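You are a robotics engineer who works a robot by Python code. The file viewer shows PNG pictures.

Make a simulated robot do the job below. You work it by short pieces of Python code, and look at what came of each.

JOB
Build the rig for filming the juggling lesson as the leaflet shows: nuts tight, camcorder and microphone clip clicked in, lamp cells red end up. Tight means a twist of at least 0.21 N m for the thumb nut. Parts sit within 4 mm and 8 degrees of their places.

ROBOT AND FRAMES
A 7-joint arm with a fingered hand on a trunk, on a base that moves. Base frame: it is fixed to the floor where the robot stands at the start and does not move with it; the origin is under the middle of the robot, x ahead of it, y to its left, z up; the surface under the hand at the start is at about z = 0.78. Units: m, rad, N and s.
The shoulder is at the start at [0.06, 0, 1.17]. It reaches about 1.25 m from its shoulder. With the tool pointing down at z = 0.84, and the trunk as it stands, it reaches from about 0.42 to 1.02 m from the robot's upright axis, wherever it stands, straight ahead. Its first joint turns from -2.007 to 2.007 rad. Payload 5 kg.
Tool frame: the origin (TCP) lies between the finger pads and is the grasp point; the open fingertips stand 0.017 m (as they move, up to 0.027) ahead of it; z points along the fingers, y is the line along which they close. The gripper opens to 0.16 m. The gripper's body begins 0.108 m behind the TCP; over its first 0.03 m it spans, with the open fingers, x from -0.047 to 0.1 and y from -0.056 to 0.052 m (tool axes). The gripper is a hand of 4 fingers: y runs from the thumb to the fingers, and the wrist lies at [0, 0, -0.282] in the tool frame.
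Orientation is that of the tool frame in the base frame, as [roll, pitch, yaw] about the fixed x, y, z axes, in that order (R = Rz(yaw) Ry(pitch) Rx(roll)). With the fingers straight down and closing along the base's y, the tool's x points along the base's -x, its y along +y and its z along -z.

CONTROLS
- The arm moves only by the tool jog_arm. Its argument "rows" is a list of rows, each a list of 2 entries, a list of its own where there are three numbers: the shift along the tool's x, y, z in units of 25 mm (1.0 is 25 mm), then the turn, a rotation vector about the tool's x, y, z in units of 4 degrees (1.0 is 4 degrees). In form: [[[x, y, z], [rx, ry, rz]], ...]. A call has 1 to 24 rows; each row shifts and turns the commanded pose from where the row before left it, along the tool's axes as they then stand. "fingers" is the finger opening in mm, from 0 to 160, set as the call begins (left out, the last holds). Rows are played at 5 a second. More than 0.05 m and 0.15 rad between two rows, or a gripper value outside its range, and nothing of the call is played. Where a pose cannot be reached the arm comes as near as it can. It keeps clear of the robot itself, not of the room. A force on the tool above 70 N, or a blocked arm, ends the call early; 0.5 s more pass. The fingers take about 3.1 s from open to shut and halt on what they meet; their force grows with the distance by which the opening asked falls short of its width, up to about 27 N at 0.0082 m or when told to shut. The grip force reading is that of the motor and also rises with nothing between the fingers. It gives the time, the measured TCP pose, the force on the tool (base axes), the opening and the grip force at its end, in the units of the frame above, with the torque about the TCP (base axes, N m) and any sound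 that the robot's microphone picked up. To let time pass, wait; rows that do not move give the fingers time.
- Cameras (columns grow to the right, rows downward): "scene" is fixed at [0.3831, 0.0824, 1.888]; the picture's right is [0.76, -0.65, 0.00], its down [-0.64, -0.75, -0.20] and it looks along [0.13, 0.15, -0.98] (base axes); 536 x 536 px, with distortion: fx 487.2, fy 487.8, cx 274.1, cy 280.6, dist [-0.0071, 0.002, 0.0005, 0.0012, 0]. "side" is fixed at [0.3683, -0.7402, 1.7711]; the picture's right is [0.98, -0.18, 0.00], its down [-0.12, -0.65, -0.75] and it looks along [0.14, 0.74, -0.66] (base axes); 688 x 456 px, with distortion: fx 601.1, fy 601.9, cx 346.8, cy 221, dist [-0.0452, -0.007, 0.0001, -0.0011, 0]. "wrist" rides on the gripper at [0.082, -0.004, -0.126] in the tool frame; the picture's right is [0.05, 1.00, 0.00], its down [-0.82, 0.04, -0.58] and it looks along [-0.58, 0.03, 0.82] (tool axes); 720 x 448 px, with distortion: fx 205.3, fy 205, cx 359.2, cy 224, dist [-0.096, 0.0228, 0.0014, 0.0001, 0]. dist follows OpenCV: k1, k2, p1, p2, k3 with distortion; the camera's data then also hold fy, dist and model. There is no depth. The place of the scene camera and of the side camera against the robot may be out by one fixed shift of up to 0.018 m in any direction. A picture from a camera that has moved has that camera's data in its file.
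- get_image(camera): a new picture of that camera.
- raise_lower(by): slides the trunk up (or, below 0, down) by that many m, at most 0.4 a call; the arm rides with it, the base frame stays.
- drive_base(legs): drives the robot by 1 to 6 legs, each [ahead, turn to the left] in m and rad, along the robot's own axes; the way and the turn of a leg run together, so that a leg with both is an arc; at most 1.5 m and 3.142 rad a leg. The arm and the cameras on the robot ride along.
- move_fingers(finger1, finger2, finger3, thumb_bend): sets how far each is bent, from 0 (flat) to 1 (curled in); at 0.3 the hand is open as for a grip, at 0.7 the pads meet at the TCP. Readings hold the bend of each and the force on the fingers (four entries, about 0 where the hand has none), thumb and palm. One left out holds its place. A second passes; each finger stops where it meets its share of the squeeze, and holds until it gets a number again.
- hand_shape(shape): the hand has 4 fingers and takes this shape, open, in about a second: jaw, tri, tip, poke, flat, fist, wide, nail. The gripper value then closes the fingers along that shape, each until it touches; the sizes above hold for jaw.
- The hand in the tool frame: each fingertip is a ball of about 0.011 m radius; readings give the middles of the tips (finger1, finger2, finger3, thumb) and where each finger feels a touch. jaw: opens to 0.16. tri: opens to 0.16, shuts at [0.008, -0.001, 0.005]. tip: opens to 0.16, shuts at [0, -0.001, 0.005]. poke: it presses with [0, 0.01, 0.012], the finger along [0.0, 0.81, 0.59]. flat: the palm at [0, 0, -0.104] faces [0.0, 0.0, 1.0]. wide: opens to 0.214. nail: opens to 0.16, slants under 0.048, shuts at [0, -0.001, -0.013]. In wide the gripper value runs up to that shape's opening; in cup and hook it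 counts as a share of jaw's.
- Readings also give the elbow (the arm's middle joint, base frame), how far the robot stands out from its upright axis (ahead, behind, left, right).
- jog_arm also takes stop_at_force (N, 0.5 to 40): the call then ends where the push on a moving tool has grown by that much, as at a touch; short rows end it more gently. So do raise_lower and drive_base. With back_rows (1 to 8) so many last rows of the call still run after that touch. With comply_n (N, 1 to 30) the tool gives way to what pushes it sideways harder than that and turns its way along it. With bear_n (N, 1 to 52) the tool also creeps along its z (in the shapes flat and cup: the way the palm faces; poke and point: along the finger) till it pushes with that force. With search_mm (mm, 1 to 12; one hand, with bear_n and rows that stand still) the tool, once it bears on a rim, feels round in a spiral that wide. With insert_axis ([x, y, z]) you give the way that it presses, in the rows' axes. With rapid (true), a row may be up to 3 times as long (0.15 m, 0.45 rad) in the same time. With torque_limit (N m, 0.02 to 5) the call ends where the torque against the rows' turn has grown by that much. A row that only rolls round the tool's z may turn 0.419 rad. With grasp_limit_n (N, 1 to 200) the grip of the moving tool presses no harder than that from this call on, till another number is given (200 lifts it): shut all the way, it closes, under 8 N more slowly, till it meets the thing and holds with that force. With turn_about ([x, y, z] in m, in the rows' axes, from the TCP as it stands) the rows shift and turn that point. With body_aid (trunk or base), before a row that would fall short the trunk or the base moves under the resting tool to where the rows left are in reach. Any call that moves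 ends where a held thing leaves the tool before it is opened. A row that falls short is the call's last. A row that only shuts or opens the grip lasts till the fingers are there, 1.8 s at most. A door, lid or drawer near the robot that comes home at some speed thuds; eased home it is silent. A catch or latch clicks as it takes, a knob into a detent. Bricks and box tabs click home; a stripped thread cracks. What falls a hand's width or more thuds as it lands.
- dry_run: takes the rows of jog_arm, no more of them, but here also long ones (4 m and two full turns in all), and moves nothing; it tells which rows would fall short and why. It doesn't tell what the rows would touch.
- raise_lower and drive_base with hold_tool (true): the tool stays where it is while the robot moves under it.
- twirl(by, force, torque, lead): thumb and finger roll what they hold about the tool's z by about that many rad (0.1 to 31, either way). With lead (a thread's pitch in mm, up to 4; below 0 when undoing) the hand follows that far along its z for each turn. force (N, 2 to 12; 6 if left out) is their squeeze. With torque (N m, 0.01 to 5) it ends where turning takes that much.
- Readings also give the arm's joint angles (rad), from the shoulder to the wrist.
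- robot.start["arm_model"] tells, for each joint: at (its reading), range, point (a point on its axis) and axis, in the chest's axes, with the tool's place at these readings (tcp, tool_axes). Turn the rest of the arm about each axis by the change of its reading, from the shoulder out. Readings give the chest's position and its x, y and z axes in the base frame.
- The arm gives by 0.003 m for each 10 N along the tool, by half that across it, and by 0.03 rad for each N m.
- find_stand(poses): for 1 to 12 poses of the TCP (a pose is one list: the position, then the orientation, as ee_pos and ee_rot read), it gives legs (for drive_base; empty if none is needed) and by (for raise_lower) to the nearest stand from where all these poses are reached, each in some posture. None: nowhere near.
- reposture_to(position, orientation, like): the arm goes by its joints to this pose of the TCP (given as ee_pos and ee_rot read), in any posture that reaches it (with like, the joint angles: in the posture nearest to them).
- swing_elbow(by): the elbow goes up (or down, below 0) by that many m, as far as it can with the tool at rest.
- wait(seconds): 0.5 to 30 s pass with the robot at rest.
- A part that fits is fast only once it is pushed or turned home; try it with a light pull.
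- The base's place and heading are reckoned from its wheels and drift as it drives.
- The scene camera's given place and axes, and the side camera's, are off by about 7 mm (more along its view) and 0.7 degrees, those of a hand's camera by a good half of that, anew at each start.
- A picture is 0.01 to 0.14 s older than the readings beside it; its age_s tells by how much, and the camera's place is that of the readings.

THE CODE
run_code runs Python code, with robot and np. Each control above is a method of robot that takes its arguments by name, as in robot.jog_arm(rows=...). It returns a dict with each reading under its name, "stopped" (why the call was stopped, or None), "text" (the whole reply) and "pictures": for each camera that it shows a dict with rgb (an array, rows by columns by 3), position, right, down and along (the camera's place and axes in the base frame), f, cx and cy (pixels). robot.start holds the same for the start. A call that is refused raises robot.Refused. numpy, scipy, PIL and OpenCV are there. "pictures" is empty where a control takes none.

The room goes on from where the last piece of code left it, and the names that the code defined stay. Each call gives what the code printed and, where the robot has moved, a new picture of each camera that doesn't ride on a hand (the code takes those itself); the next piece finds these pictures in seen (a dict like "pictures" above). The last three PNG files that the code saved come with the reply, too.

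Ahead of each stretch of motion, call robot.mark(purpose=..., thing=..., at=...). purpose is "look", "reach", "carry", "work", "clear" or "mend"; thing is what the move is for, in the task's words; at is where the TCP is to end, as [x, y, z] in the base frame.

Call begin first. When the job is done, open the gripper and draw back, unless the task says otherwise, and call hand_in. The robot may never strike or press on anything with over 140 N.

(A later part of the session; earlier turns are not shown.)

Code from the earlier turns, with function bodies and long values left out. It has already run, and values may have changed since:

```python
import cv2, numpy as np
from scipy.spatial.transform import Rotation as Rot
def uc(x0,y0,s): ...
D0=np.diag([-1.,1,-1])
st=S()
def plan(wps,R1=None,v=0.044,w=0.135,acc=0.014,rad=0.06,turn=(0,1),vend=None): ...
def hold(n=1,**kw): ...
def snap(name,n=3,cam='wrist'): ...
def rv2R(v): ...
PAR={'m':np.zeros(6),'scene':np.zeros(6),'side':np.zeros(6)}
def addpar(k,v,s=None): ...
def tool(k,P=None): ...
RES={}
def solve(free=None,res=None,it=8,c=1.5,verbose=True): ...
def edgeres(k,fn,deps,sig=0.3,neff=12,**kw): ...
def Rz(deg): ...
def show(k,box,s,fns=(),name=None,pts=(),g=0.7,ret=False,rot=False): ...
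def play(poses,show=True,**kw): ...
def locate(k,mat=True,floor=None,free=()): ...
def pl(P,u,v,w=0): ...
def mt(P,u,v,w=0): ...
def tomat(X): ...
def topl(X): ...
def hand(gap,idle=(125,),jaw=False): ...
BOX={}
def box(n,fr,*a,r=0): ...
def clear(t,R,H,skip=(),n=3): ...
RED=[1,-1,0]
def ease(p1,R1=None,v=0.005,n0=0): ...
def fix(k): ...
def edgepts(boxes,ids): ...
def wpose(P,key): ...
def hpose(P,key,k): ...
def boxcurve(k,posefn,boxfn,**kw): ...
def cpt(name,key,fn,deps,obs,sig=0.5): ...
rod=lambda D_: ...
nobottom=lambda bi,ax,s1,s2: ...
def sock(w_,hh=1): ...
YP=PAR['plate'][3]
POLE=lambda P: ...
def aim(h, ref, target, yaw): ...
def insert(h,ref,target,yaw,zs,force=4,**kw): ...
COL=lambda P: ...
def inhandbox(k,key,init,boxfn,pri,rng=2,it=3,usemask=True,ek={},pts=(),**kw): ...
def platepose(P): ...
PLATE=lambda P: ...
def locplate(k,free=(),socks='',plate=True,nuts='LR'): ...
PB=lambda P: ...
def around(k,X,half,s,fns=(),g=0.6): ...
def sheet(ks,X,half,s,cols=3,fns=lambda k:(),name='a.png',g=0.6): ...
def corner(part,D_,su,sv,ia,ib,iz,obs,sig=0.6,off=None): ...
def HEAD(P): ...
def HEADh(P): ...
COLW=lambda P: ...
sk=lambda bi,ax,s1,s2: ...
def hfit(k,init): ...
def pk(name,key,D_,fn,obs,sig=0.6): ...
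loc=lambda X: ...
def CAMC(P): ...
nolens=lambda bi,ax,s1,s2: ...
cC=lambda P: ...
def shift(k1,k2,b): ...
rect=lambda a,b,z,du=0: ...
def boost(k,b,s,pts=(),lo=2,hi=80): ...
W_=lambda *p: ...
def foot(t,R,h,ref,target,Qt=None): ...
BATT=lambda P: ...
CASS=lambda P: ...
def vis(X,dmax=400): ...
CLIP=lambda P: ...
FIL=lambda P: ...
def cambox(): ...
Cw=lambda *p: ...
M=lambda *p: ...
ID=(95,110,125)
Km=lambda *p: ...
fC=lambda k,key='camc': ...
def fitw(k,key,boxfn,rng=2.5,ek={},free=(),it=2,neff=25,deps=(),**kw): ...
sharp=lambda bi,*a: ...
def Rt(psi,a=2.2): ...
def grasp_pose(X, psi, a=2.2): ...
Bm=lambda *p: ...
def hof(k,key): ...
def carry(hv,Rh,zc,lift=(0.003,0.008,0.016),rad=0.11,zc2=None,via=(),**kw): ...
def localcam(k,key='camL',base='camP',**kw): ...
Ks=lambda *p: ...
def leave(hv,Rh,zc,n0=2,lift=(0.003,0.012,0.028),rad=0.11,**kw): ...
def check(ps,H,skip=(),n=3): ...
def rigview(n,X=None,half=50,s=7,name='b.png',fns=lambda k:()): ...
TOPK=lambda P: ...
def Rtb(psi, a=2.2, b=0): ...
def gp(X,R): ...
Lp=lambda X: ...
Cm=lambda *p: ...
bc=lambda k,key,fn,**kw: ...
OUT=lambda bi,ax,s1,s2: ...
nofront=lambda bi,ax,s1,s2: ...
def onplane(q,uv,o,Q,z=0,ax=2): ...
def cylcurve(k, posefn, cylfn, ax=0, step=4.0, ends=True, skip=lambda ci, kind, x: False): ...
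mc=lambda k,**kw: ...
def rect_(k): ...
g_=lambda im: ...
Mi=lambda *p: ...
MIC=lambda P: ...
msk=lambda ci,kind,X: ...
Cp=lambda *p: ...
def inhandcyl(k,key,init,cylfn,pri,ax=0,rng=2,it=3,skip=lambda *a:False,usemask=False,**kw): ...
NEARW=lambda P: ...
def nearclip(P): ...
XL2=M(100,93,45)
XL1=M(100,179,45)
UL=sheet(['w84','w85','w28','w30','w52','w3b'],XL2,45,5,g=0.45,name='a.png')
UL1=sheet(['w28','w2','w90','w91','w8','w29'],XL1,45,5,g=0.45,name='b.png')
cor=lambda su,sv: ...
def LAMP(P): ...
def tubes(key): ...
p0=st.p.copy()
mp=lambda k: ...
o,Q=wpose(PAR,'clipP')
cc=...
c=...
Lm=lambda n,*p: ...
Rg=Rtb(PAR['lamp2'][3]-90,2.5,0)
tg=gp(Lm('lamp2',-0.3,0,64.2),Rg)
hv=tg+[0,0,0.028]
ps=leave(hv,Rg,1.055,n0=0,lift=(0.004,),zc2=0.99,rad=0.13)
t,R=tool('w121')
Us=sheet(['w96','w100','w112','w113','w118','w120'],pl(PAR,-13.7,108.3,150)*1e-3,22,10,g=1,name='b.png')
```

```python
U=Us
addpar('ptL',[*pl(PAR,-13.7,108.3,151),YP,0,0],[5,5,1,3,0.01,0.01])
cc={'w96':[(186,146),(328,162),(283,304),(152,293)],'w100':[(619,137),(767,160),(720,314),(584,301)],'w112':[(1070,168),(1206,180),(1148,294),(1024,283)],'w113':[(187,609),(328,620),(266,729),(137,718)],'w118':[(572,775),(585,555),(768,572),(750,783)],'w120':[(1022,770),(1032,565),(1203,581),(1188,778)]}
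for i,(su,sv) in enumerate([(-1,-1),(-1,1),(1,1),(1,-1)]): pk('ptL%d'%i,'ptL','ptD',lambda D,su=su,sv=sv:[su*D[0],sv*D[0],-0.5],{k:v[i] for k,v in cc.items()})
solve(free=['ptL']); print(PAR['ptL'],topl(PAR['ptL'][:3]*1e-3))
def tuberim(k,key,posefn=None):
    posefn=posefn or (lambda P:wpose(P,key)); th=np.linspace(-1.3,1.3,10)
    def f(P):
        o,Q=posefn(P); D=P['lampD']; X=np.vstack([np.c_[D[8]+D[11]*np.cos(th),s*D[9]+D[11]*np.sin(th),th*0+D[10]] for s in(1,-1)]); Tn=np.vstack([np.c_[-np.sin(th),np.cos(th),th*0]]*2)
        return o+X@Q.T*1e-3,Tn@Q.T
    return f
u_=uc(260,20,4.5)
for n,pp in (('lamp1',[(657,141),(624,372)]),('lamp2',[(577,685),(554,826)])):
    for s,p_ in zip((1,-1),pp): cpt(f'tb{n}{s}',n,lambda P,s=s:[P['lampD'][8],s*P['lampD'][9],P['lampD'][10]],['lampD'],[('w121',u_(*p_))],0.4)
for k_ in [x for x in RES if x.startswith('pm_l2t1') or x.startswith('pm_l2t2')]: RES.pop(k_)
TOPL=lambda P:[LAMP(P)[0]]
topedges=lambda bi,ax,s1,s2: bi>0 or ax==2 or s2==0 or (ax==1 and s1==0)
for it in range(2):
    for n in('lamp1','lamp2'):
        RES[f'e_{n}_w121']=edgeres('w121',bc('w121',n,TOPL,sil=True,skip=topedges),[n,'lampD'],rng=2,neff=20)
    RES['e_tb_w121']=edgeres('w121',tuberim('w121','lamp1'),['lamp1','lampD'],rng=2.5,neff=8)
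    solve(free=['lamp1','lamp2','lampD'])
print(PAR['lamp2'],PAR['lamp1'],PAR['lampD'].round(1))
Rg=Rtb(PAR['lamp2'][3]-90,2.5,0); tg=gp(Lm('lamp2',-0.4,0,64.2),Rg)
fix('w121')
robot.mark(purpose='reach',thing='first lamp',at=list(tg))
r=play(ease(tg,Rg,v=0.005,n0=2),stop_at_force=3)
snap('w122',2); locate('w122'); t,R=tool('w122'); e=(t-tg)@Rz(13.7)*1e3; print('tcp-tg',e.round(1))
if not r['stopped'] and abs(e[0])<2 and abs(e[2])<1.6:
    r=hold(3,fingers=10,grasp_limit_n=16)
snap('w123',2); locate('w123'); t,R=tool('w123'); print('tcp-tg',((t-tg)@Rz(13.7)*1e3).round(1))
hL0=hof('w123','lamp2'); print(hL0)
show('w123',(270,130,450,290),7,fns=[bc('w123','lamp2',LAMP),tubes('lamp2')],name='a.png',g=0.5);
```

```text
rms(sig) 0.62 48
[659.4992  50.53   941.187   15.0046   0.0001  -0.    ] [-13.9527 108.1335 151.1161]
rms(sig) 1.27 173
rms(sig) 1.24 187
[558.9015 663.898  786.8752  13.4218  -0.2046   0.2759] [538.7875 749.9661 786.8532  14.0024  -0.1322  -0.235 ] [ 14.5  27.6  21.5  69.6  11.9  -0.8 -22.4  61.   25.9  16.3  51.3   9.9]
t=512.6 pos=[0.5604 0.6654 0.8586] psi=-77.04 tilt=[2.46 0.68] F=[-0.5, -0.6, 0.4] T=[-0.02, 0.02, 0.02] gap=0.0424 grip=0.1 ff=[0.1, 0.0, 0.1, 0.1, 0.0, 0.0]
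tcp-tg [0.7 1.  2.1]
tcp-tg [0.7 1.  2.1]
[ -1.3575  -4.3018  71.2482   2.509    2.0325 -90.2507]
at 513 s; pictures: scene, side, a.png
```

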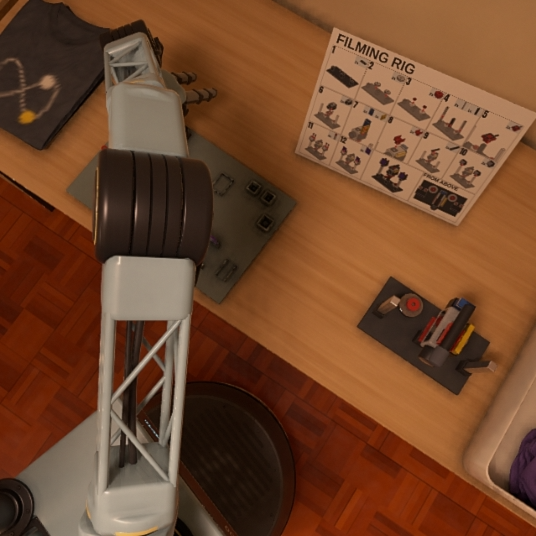

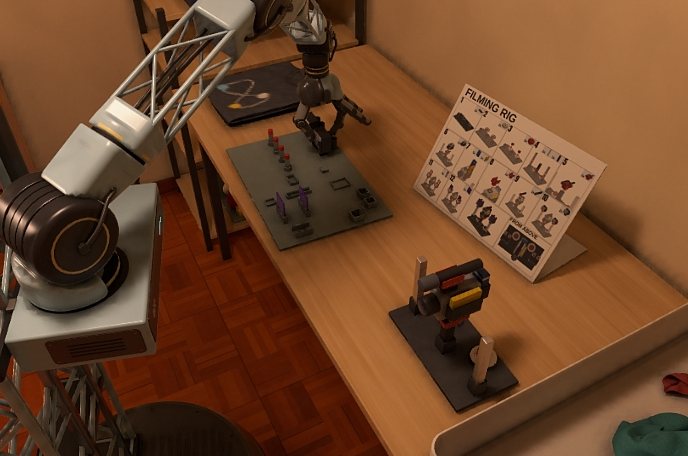

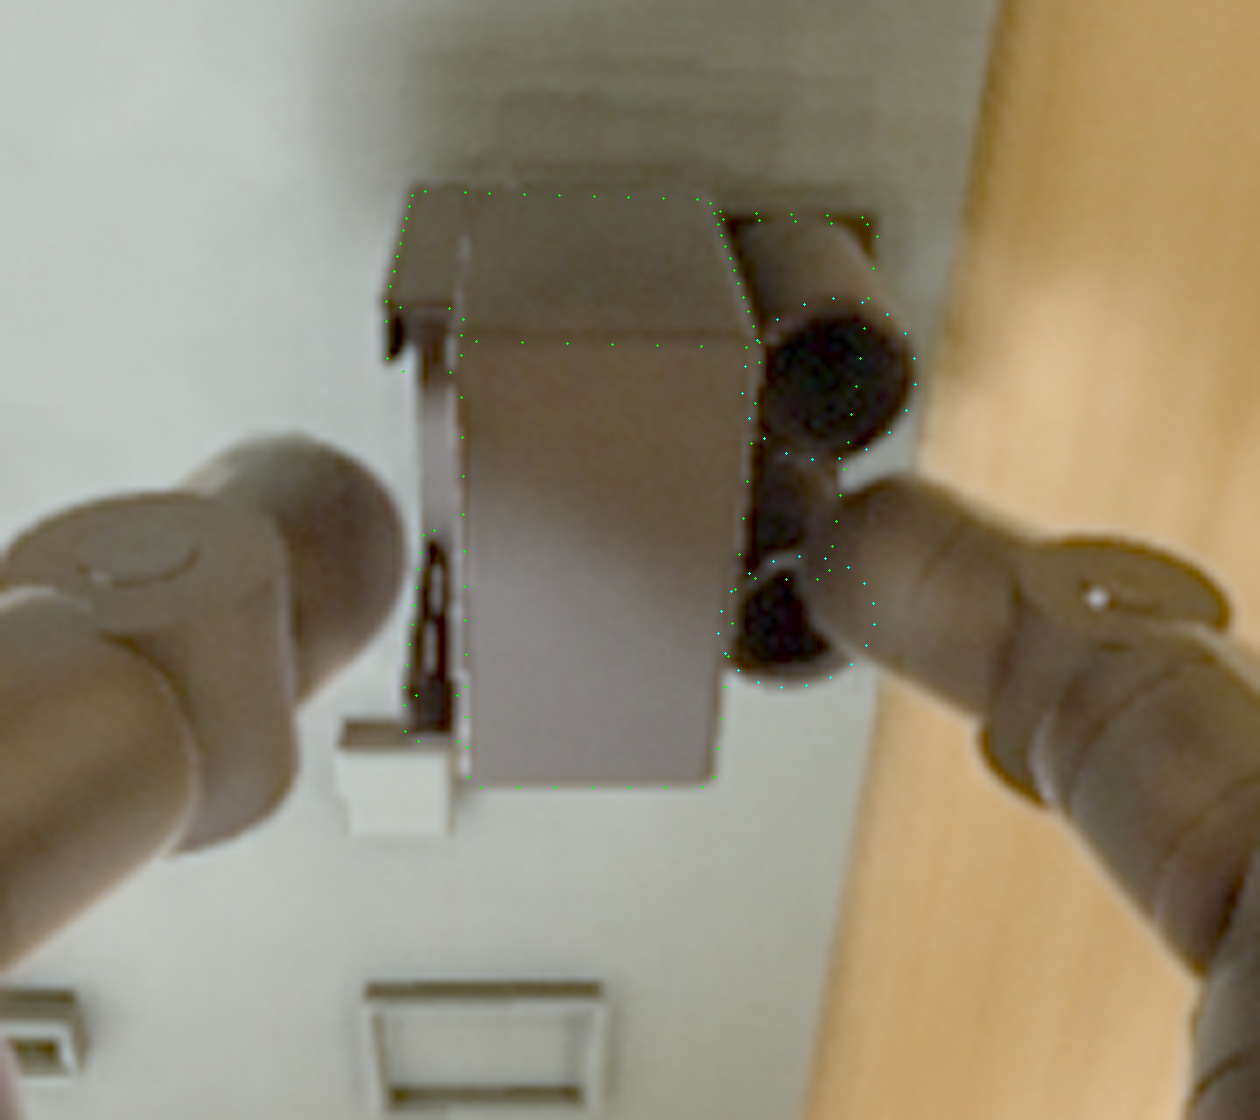

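```python
robot.mark(purpose='reach',thing='first lamp',at=list(tg))
r=play([(st.p+Rz(13.7)@[-0.0005,-0.0008,-0.0026],st.R)])
r=hold(3,fingers=10,grasp_limit_n=16)
snap('w124',2); locate('w124'); t,R=tool('w124'); print('tcp-tg',((t-tg)@Rz(13.7)*1e3).round(1))
hL0=hof('w124','lamp2'); print(hL0)
LSK=dict(sil=True,skip=lambda bi,ax,s1,s2: bi in(1,3) and 0 or bi==1 or bi==2 or (bi==0 and ax==1 and s1==0 and 0))
show('w124',(270,130,450,290),7,fns=[bc('w124','lamp2',LAMP),tubes('lamp2')],name='a.png',g=0.5);
```

```text
t=513.2 pos=[0.56   0.6641 0.8537] psi=-76.94 tilt=[2.48 0.87] F=[0.4, 0.5, 0.1] T=[-0.01, -0.01, 0.01] gap=0.0424 grip=0.0 ff=[0.0, 0.0, 0.0, 0.1, 0.0, 0.0]
t=514.9 pos=[0.5608 0.6649 0.8536] psi=-76.77 tilt=[2.7  0.93] F=[1.5, 0.4, 0.5] T=[0.05, -0.13, 0.06] gap=0.0278 grip=15.8 ff=[0.0, 30.5, 0.0, 0.0, 13.3, 0.0] || mean force: [1.29, 0.4, 0.47] | touch: [-, [-0.0007, 0.0262, 0.019], -, [-0.0001, -0.0144, 0.005]]
tcp-tg [ 1.5  0.3 -1.4]
[ -0.753   -5.2809  67.6735   2.8137   2.1722 -90.2054]
at 515 s; pictures: scene, side, a.png
```

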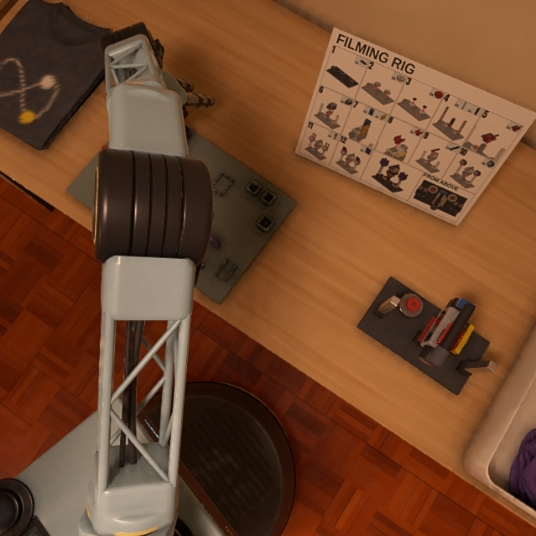

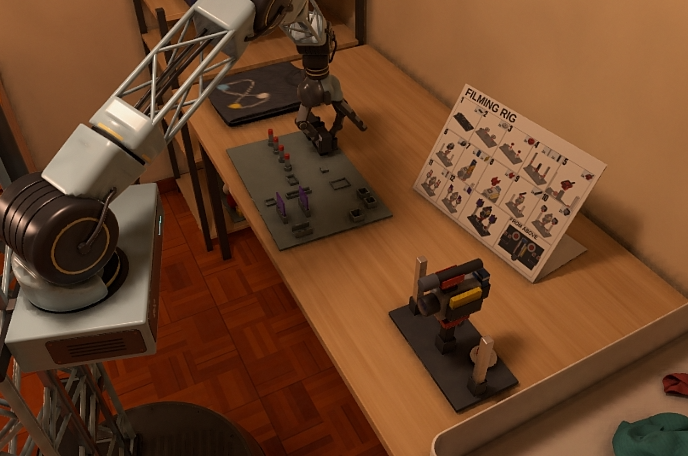

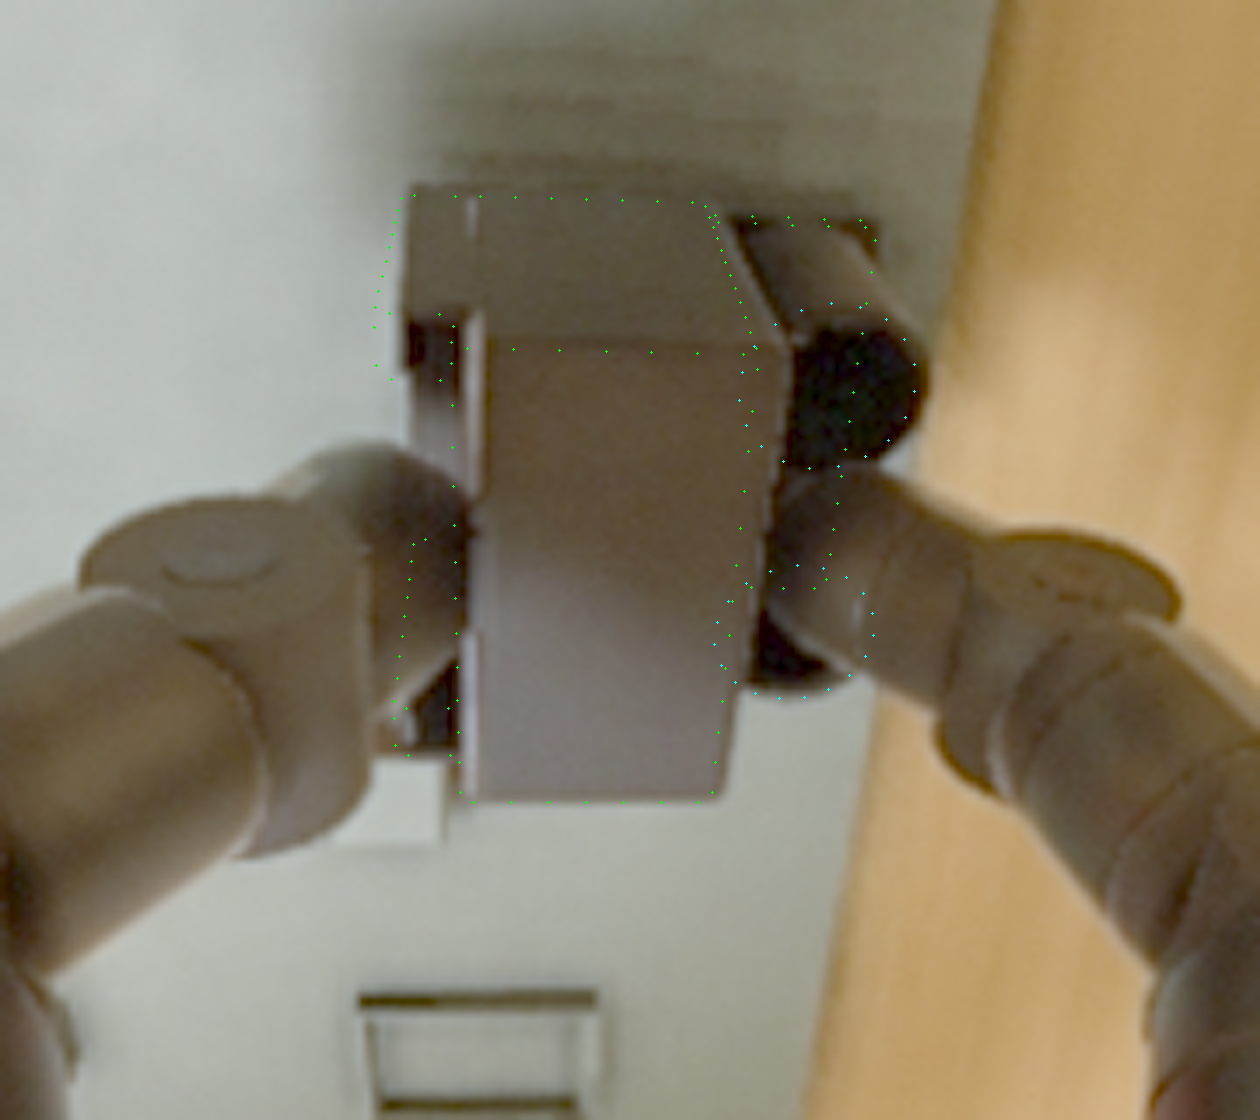

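```python
robot.mark(purpose='mend',thing='first lamp',at=list(tg+[0,0,0.0016]))
p0=st.p.copy(); p1=p0+Rz(13.7)@[-0.0008,0,0.0028]
r=play([(p0,st.R),(p1,st.R),(p1,st.R)],fingers=37)
snap('w125',2); locate('w125'); t,R=tool('w125'); print('tcp-tg',((t-tg)@Rz(13.7)*1e3).round(1),st.r['fingertips'])
h=hof('w125','lamp2'); print(h)
o,Q=wpose(PAR,'lamp2')
for nm,x in (('finger',[0,25,6]),('thumb',[0,-27,4]),('nail',[0,26,19.5])): print(nm,((t+R@np.array(x)*1e-3-o)@Q*1e3).round(1))
show('w125',(270,130,450,290),7,fns=[bc('w125','lamp2',LAMP),tubes('lamp2')],name='a.png',g=0.5);
```

```text
t=516.3 pos=[0.559  0.6646 0.8572] psi=-76.88 tilt=[2.49 0.82] F=[1.4, 0.1, 0.9] T=[0.01, 0.02, 0.0] gap=0.0371 grip=0.2 ff=[0.0, 0.0, 0.1, 0.1, 0.0, 0.1]
tcp-tg [-1.   0.5  1.8] [[0.0301, 0.1248, -0.0151], [0.0002, 0.0292, 0.0059], [-0.0296, 0.1229, -0.0129], [0.0, -0.0305, 0.0043]]
[ -0.8978  -2.5741  70.9871   2.526    1.9985 -90.2397]
finger [24.3  0.4 66.3]
thumb [-27.8   0.6  65.7]
nail [26.   0.5 52.9]
at 516 s; pictures: scene, side, a.png
```

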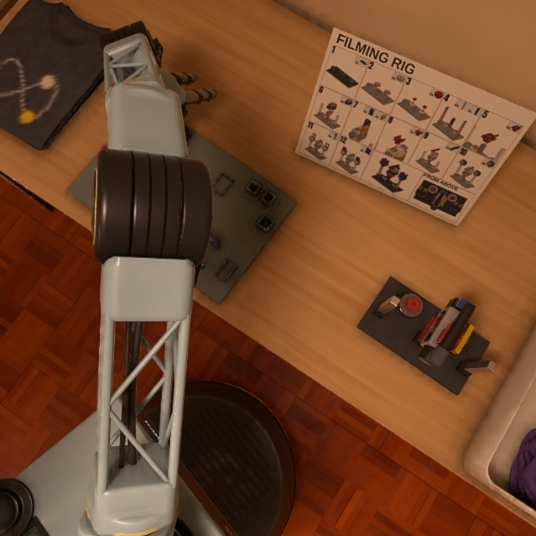

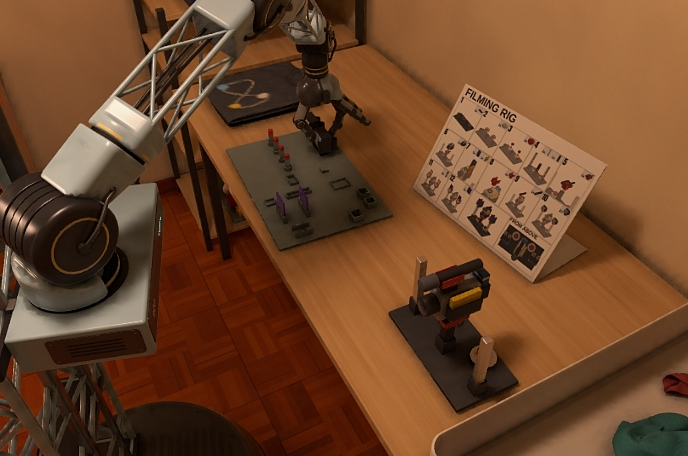

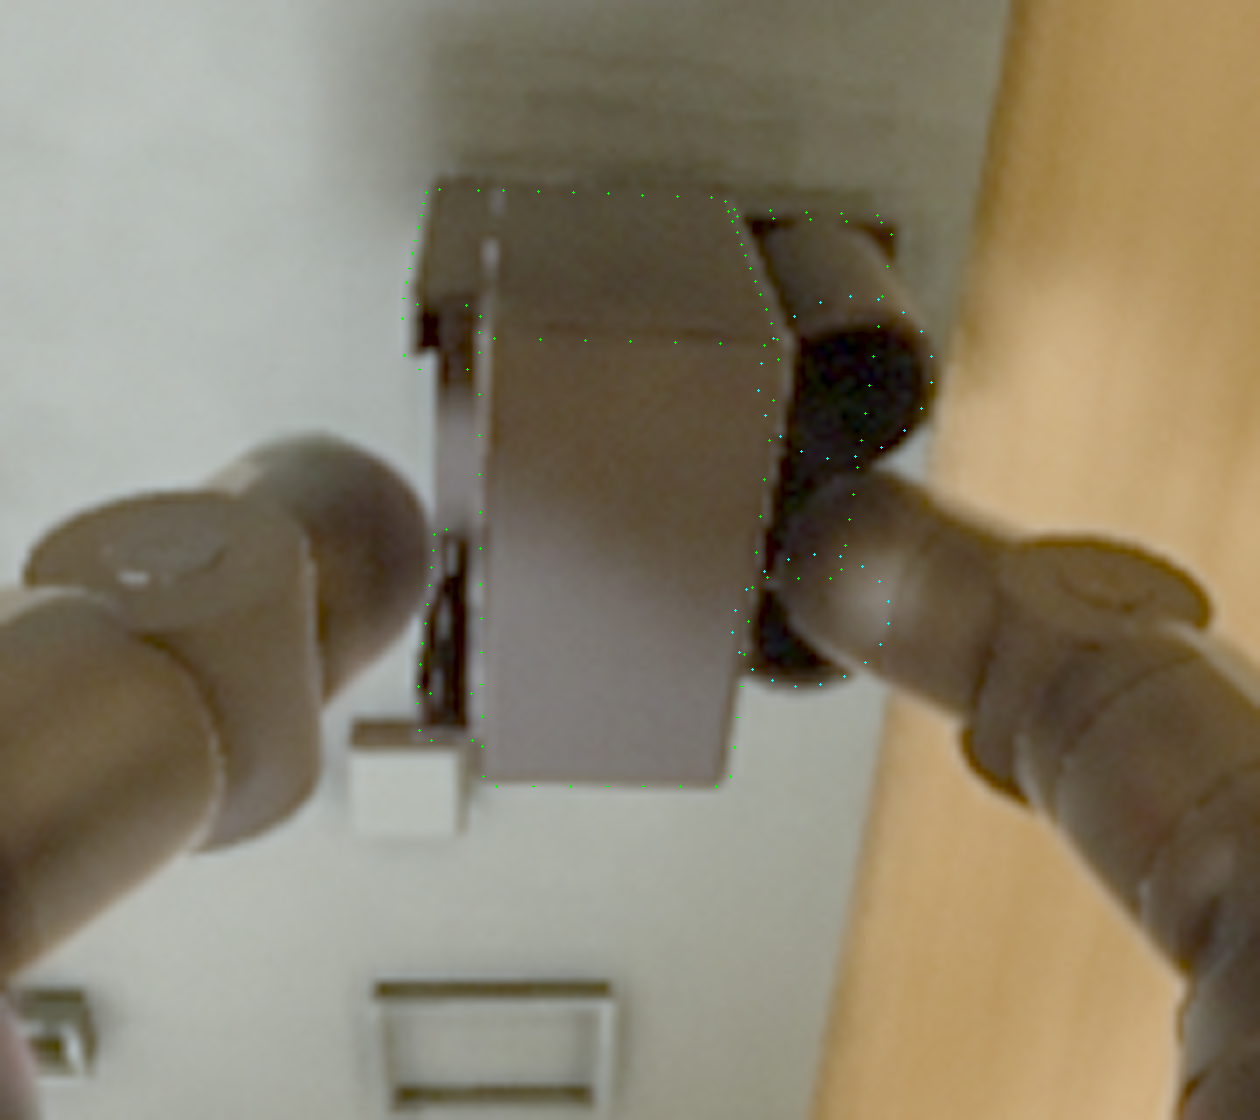

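```python
robot.mark(purpose='mend',thing='first lamp',at=list(tg+[0,0,0.0016]))
p1=st.p+Rz(13.7)@[0.0012,0,-0.0003]
r=play([(p1,st.R)]*3,fingers=10,grasp_limit_n=16)
snap('w126',2); locate('w126'); t,R=tool('w126'); print('tcp-tg',((t-tg)@Rz(13.7)*1e3).round(1))
hL0=hof('w126','lamp2'); print(hL0)
LSK=dict(sil=True,skip=lambda bi,ax,s1,s2: bi in(1,2) or (bi==0 and ax==1 and s1==0) or (bi==3 and ax!=2))
hL1=inhandbox('w126','h126',hL0,LAMP,[1,1.5,.3,1.5,1.5,1.5],rng=2.5,ek=LSK)
show('w126',(270,130,450,290),7,fns=['h126'],name='a.png',g=0.5);
```

```text
t=518.1 pos=[0.5597 0.6647 0.8577] psi=-76.94 tilt=[2.37 0.84] F=[-0.4, 0.1, 0.4] T=[-0.03, 0.07, -0.01] gap=0.0264 grip=16.2 ff=[0.0, 14.7, 0.1, 0.0, 15.3, 0.0] || mean force: [-0.09, -0.21, 0.54] | touch: [-, [0.0003, 0.016, 0.0052], -, [0.0001, -0.0146, 0.0038]]
tcp-tg [ 0.9 -0.   1.4]
[ -0.4281  -4.4487  70.542    2.5037   1.9567 -90.2313]
h126 [  0.44  -4.39  69.58   3.21   4.08 -89.02] [0.36 0.28 0.23 0.36 0.46 0.36] n 39 med 0.95
at 518 s; pictures: scene, side, a.png
```

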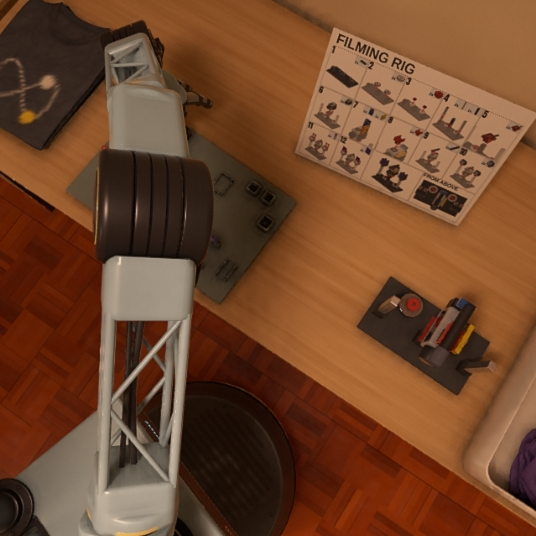

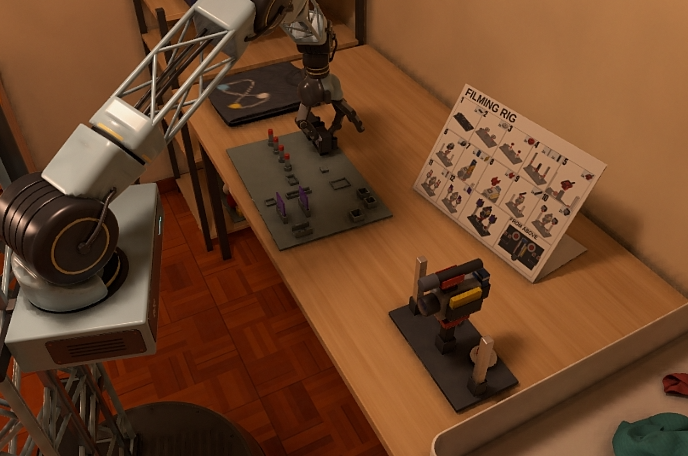

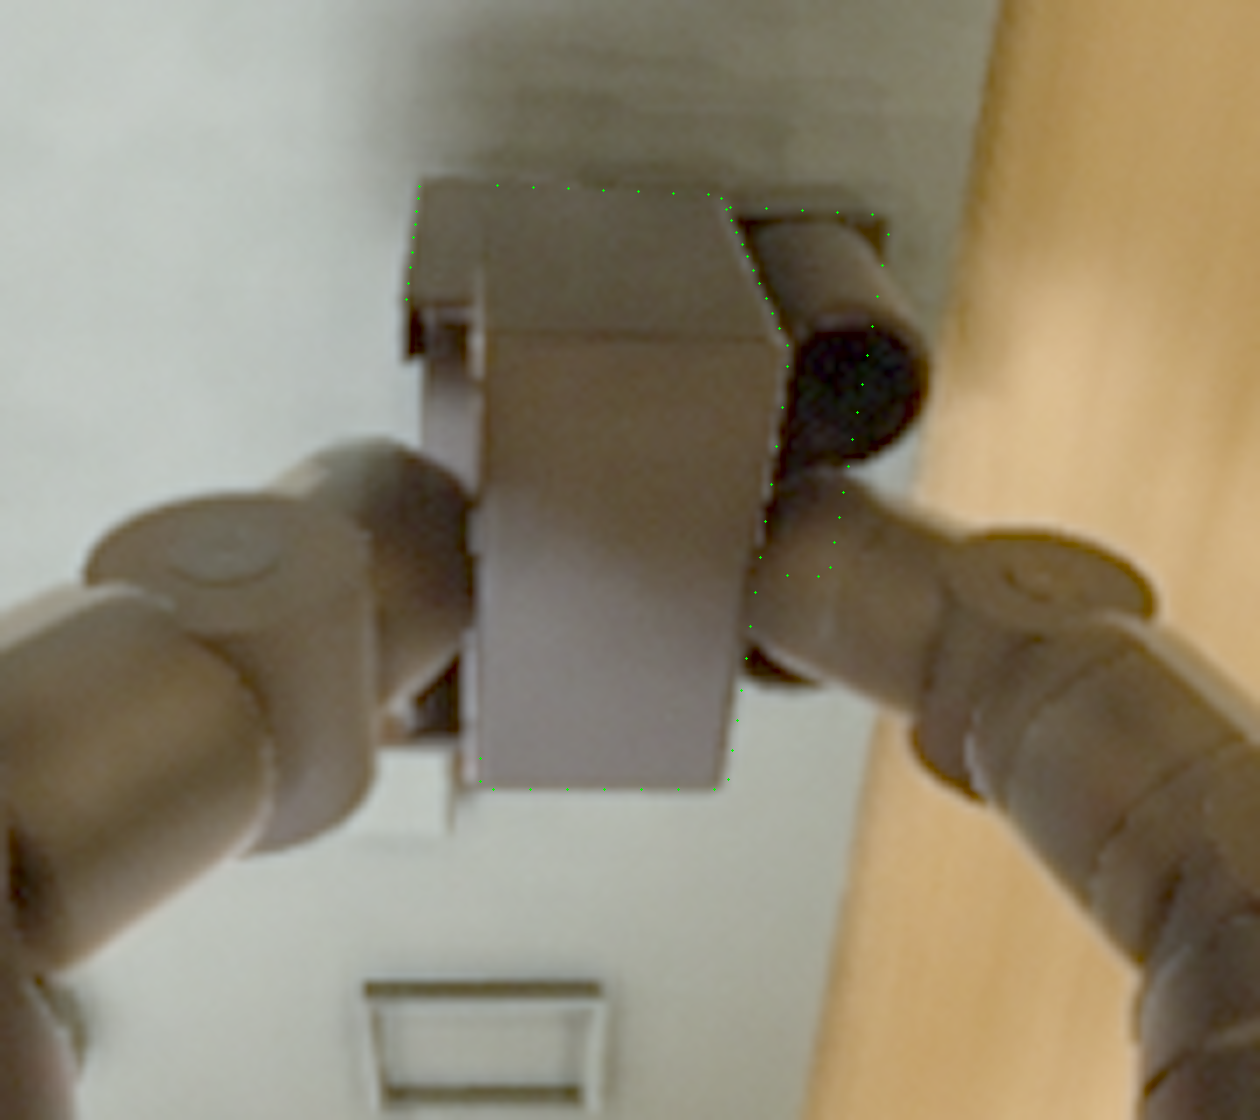

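```python
LSK2=dict(skip=lambda bi,ax,s1,s2: bi in(1,2,4) or (bi==0 and ax==1 and s1==0) or (bi==0 and ax==2 and s1==0) or (bi==3 and not(ax==2 and s1==0 and s2==1)))
for it in range(2):
    for k in('w121','w122'): RES[f'e_lamp2_{k}']=edgeres(k,bc(k,'lamp2',LAMP,**LSK2),['lamp2','lampD'],rng=2,neff=25,thr=1.5)
    solve(free=['lamp2','lampD'])
print(PAR['lamp2'],PAR['lampD'].round(1))
h=hof('w122','lamp2'); print(h); inhandbox('w122','h122',h,LAMP,[1,1.5,.3,1.5,1.5,1.5],rng=2.5,ek=LSK2,thr=1.5)
hL0=hof('w126','lamp2'); print(hL0); hL1=inhandbox('w126','h126',hL0,LAMP,[1,1.5,.3,1.5,1.5,1.5],rng=2.5,ek=LSK2,thr=1.5)
def withpart(H,h,pts):
    Q=rv2R(np.radians(h[3:]))@D0; return H[0]+['part']*len(pts),np.vstack([H[1]]+[np.r_[h[:3]+Q@np.array(p[:3]),p[3]] for p in pts])
LP=[(u,v,26,6) for u in(-17,0,15,31) for v in(-23,0,23)]+[(u,v,5,6) for u in(-7,7) for v in(-7,7)]
BOX.pop('lamp2'); BOX.pop('lamp2f')
fix('w126'); p0=st.p.copy()
robot.mark(purpose='carry',thing='first lamp',at=list(aim(hL1,[-0.5,0,0],PAR['ptR'][:3]*1e-3-[0,0,0.021],YP)[0]))
r=play([(p0+[0,0,z],st.R) for z in(0.003,0.008,0.016,0.026)])
snap('w127',2); locate('w127'); hL2=inhandbox('w127','h127',hL1,LAMP,[1,1.5,.5,1.5,1.5,1.5],rng=2.5,ek=LSK2,thr=1.5)
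show('w127',(270,130,450,290),7,fns=['h127'],name='a.png',g=0.5);
hv,Rh=aim(hL2,[-0.5,0,0],PAR['ptR'][:3]*1e-3+[0,0,0.012],YP); fix('w127')
Pw=lambda *p:pl(PAR,*p)*1e-3
for v,acc in ((0.0495,0.018),):
    ps=plan([st.p+[0,0,0.07],np.r_[Pw(-13,70,0)[:2],1.112],np.r_[hv[:2],1.112],hv],Rh,v=v,acc=acc,rad=0.07,vend=0.01)
print(len(ps)); check(ps,withpart(hand(29,ID),hL2,LP),n=6)
```

```text
rms(sig) 1.3 270
rms(sig) 1.31 268
[558.8906 664.207  786.8781  13.537   -0.0108   0.3255] [ 14.5  27.7  21.7  69.6  11.9  -0.8 -22.9  61.2  25.8  16.3  51.5   9.8]
[ -1.1247  -4.2678  71.2241   2.3605   2.1858 -90.3518]
h122 [ -0.2   -4.33  70.83   1.91   2.66 -90.18] [0.29 0.27 0.23 0.28 0.28 0.25] n 51 med 0.38
[ -0.1248  -4.3889  70.5428   2.348    2.1198 -90.3423]
h126 [  0.57  -4.09  69.96   2.92   3.84 -88.91] [0.26 0.3  0.24 0.26 0.3  0.4 ] n 44 med 0.91
t=519.4 pos=[0.5599 0.6636 0.8825] psi=-76.88 tilt=[2.48 0.87] F=[-0.2, 0.0, -1.8] T=[-0.01, 0.03, -0.03] gap=0.0264 grip=15.6 ff=[0.0, 14.9, 0.0, 0.0, 14.9, 0.1] || touch: [-, [-0.0006, 0.0149, 0.0047], -, [-0.0005, -0.0155, 0.0044]]
h127 [  0.33  -3.89  69.04   2.98   3.16 -88.21] [0.22 0.3  0.25 0.27 0.28 0.32] n 44 med 0.36
23
[(14.5, 'poleR', 'part', 22), (24.6, 'micP', 'part', 17), (30.6, 'lamp1', 'part', 1), (44.7, 'clipP', 'part', 16), (86.2, 'poleL', 'part', 14), (111.5, 'matS', 'part', 3)]
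at 519 s; pictures: scene, side, a.png
```

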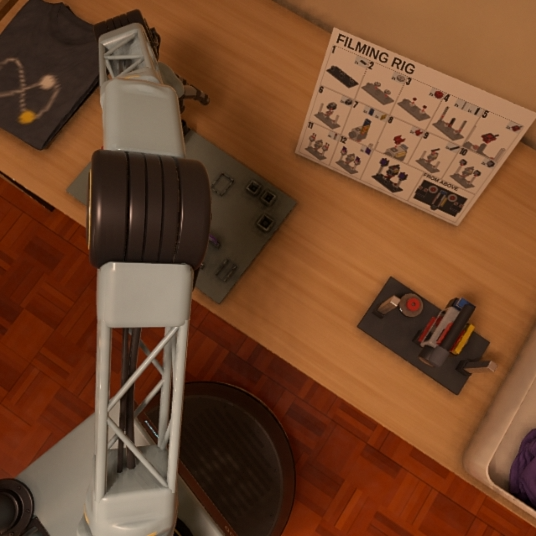

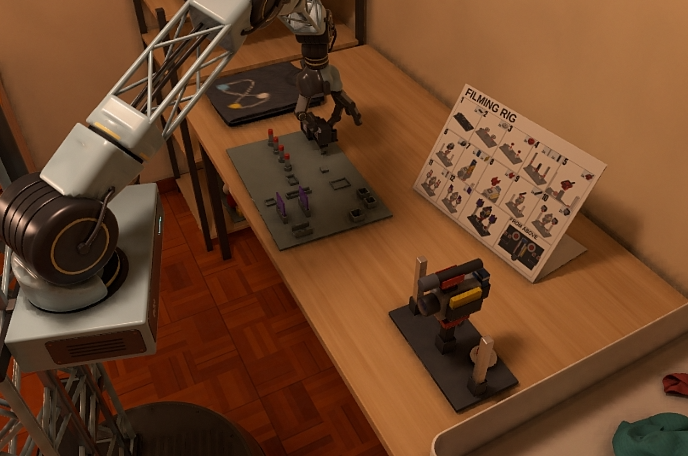

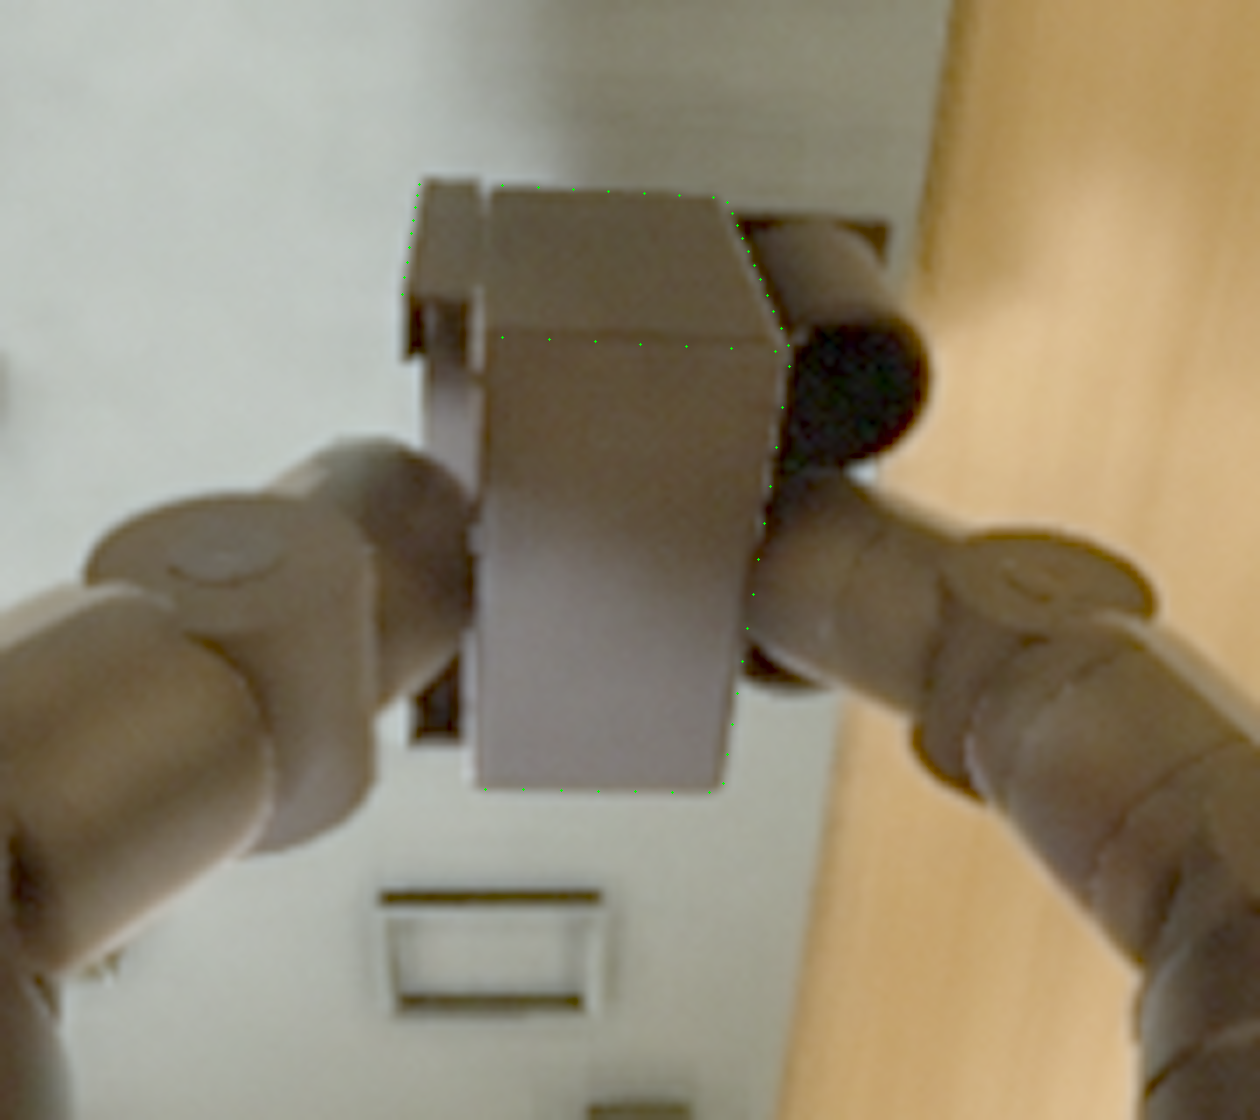

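```python
biasL=PAR['h122']-hof('w122','lamp2'); print(biasL.round(2)); hL=hL1-biasL; print(hL.round(2))
hv,Rh=aim(hL,[-0.5,0,0],PAR['ptR'][:3]*1e-3+[0,0,0.012],YP)
ps=plan([st.p+[0,0,0.07],np.r_[Pw(-13,70,0)[:2],1.114],np.r_[hv[:2],1.114],hv],Rh,v=0.0495,acc=0.018,rad=0.07,vend=0.01); print(len(ps))
robot.mark(purpose='carry',thing='first lamp',at=list(hv-[0,0,0.033]))
r=play(ps)
snap('w128'); locplate('w128'); t,R=tool('w128')
hf=inhandbox('w128','h128',hL1,LAMP,[1,1.5,.3,1.5,1.5,1.5],rng=2.5,ek=LSK2,thr=1.5); print((hf-hL1).round(2))
PT=PAR['ptR'][:3]*1e-3; foot(t,R,hL,[-0.5,0,0],PT)
POLE=lambda P:[(-8,8,-8,8,-115,0)]
show('w128',(270,100,450,290),6.5,fns=['h128',bc('w128','ptR',POLE,sil=True)],name='a.png',g=0.6)
addpar('hx',hL,1); rigview(128,PT+[0,0,0.02],35,10,fns=lambda k:[boxcurve(k,lambda P:hpose(P,'hx','w128'),LAMP,sil=True),bc(k,'ptR',POLE,sil=True)])
```

```text
[ 0.93 -0.06 -0.4  -0.45  0.47  0.17]
[ -0.36  -4.03  70.36   3.37   3.36 -89.08]
23
t=524.9 pos=[ 0.7166 -0.1574  1.0286] psi=-73.99 tilt=[4.17 0.96] F=[-0.8, 0.1, -0.3] T=[-0.03, 0.02, 0.03] gap=0.0265 grip=16.4 ff=[0.0, 14.0, 0.1, 0.0, 14.0, 0.1] || touch: [-, [-0.0003, 0.0143, 0.0051], -, [-0.0001, -0.0141, 0.0041]]
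h128 [  0.09  -3.53  69.58   2.92   3.07 -88.64] [0.2  0.29 0.22 0.25 0.25 0.32] n 43 med 0.33
[-0.47  0.56 -0.37  0.01 -0.77  0.27]
ref-target (u,v,w) mm [ 2.2 -0.5 16.6] tilt [-0.   0.2] yaw 15.1 tcp-cmd [2.2 0.3 4.6]
at 525 s; pictures: scene, side, a.png, b.png
```

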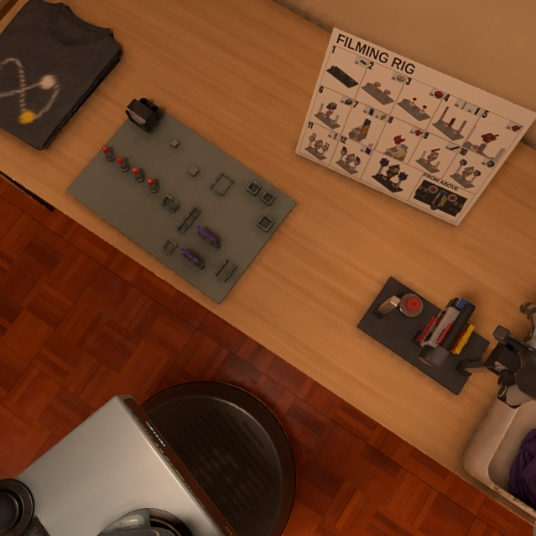

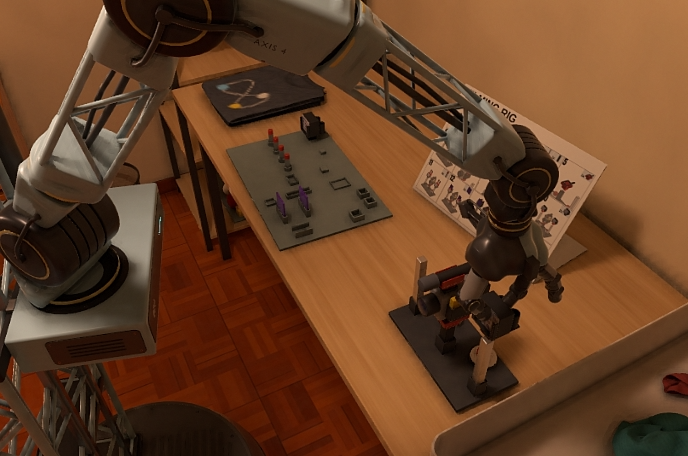

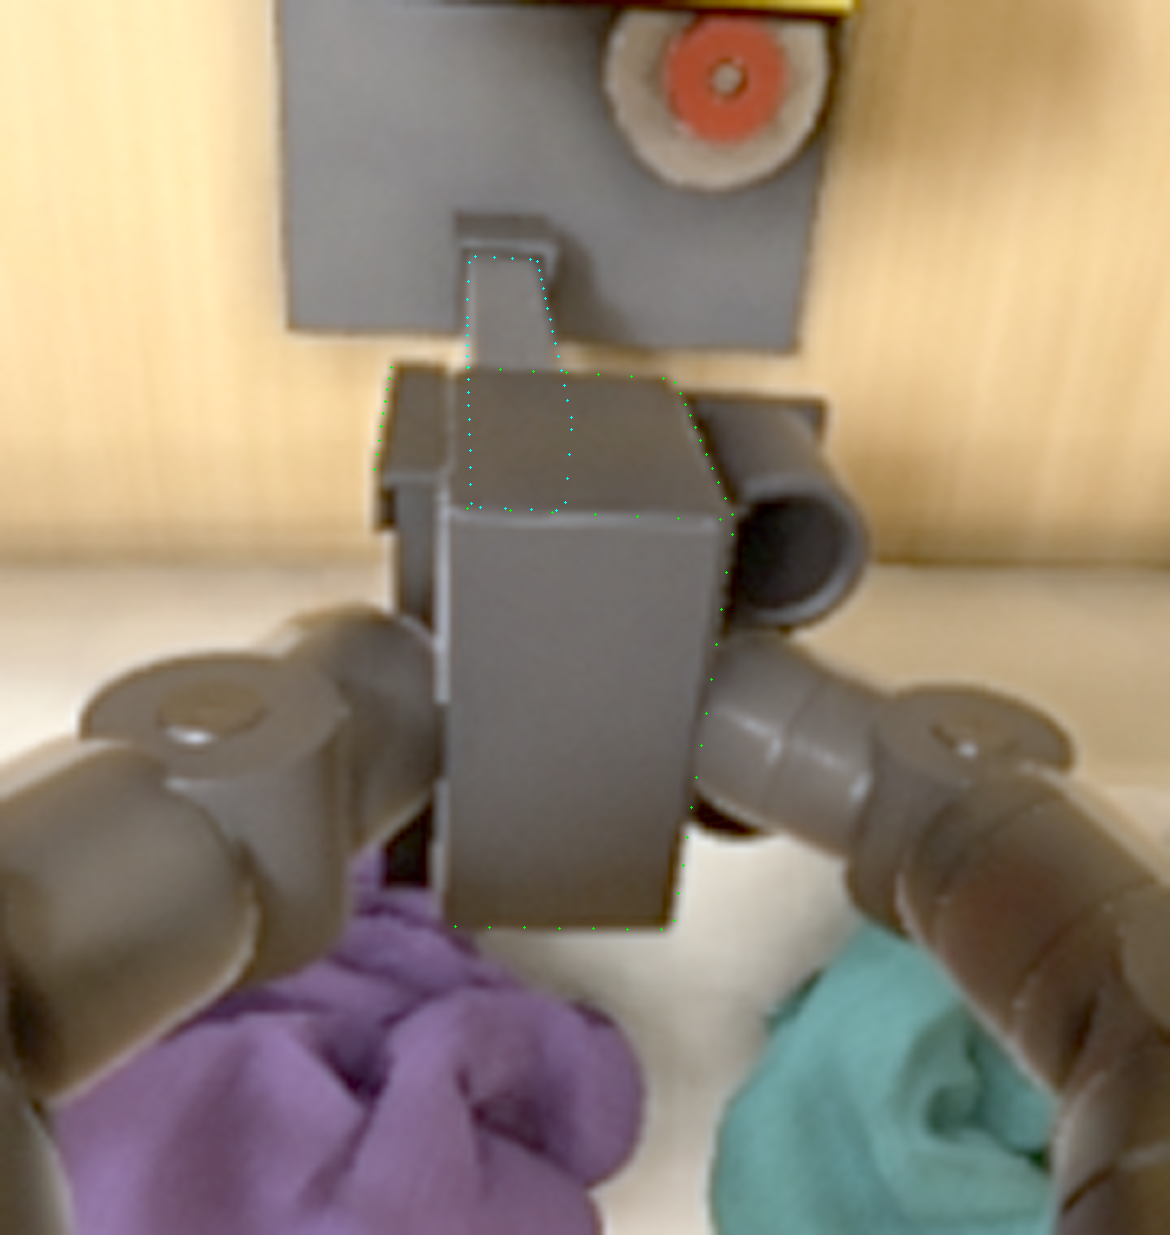

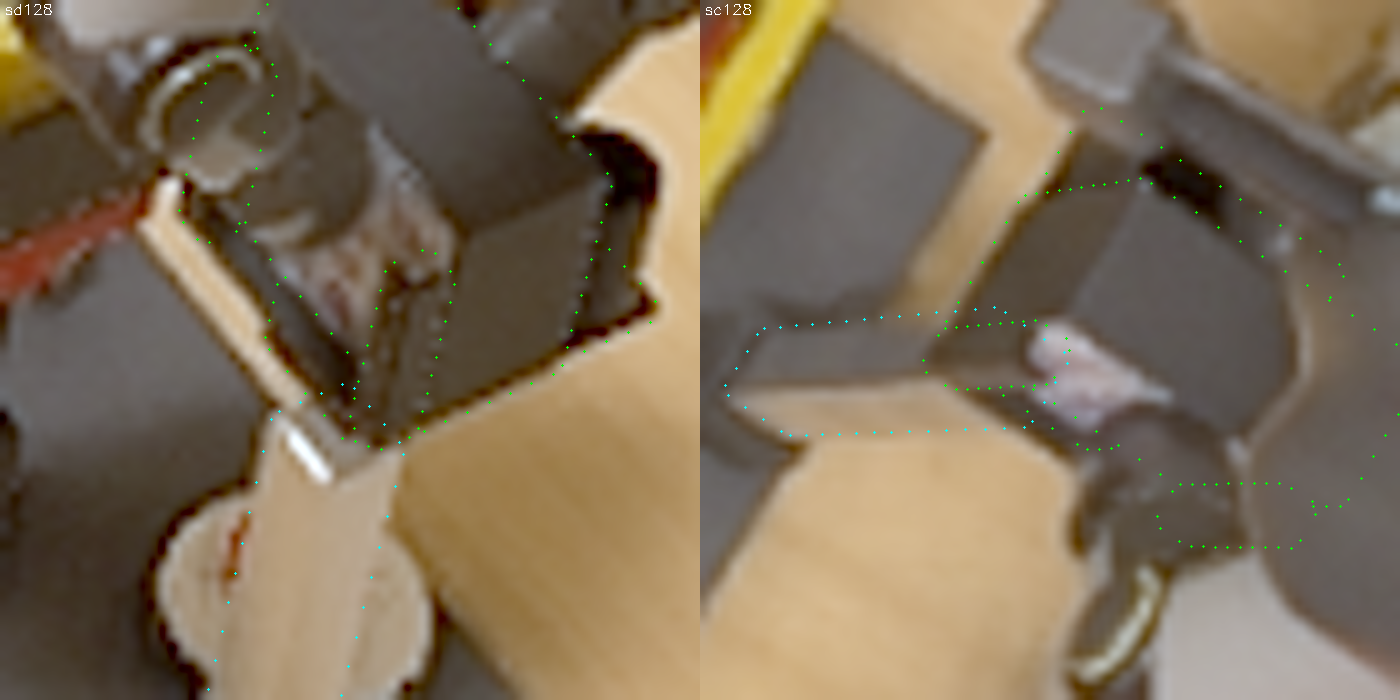

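```python
hL=(hL1+hf)/2-biasL*0.6; hL[2]=70.3; print(hL.round(2))
fix('w128')
robot.mark(purpose='carry',thing='first lamp',at=list(aim(hL,[-0.6,0,0],PT-[0,0,0.021],YP)[0]))
r,p=insert(hL,[-0.6,0,0],PT,PAR['ptR'][3]*0.5+YP*0.5,[8,4,1,-1.5,-4,-8,-12,-16,-19,-22,-25,-28],force=3)
snap('w129'); locplate('w129'); t,R=tool('w129')
hf2=inhandbox('w129','h129',hf,LAMP,[1,1.5,.3,1.5,1.5,1.5],rng=2.5,ek=LSK2,thr=1.5); print((hf2-hf).round(2))
foot(t,R,hL+hf2-hf,[-0.6,0,0],PT)
show('w129',(270,100,450,290),6.5,fns=['h129',bc('w129','ptR',POLE,sil=True)],name='a.png',g=0.6);
```

```text
[ -0.23  -3.77  70.3    3.19   3.17 -88.87]
t=527.9 pos=[ 0.7146 -0.1572  0.9904] psi=-73.99 tilt=[4.06 0.93] F=[1.0, 0.1, 0.9] T=[0.0, 0.05, -0.03] gap=0.0262 grip=15.9 ff=[0.1, 15.4, 0.0, 0.0, 15.4, 0.0] || touch: [-, [0.0003, 0.0165, 0.0052], -, [0.0004, -0.0144, 0.0031]] | stopped in row 13: the force on the tool changed by as much as was asked; the commanded pose now lies on the row's line, as far along as the tool got
depth mm 21.8
h129 [  0.07  -3.61  69.21   3.2    3.17 -88.72] [0.21 0.3  0.22 0.26 0.26 0.33] n 45 med 0.62
[-0.02 -0.08 -0.37  0.27  0.1  -0.09]
ref-target (u,v,w) mm [  0.7  -0.5 -21.5] tilt [0.  0.4] yaw 14.9 tcp-cmd [ 0.6  0.  -0.1]
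at 528 s; pictures: scene, side, a.png
```

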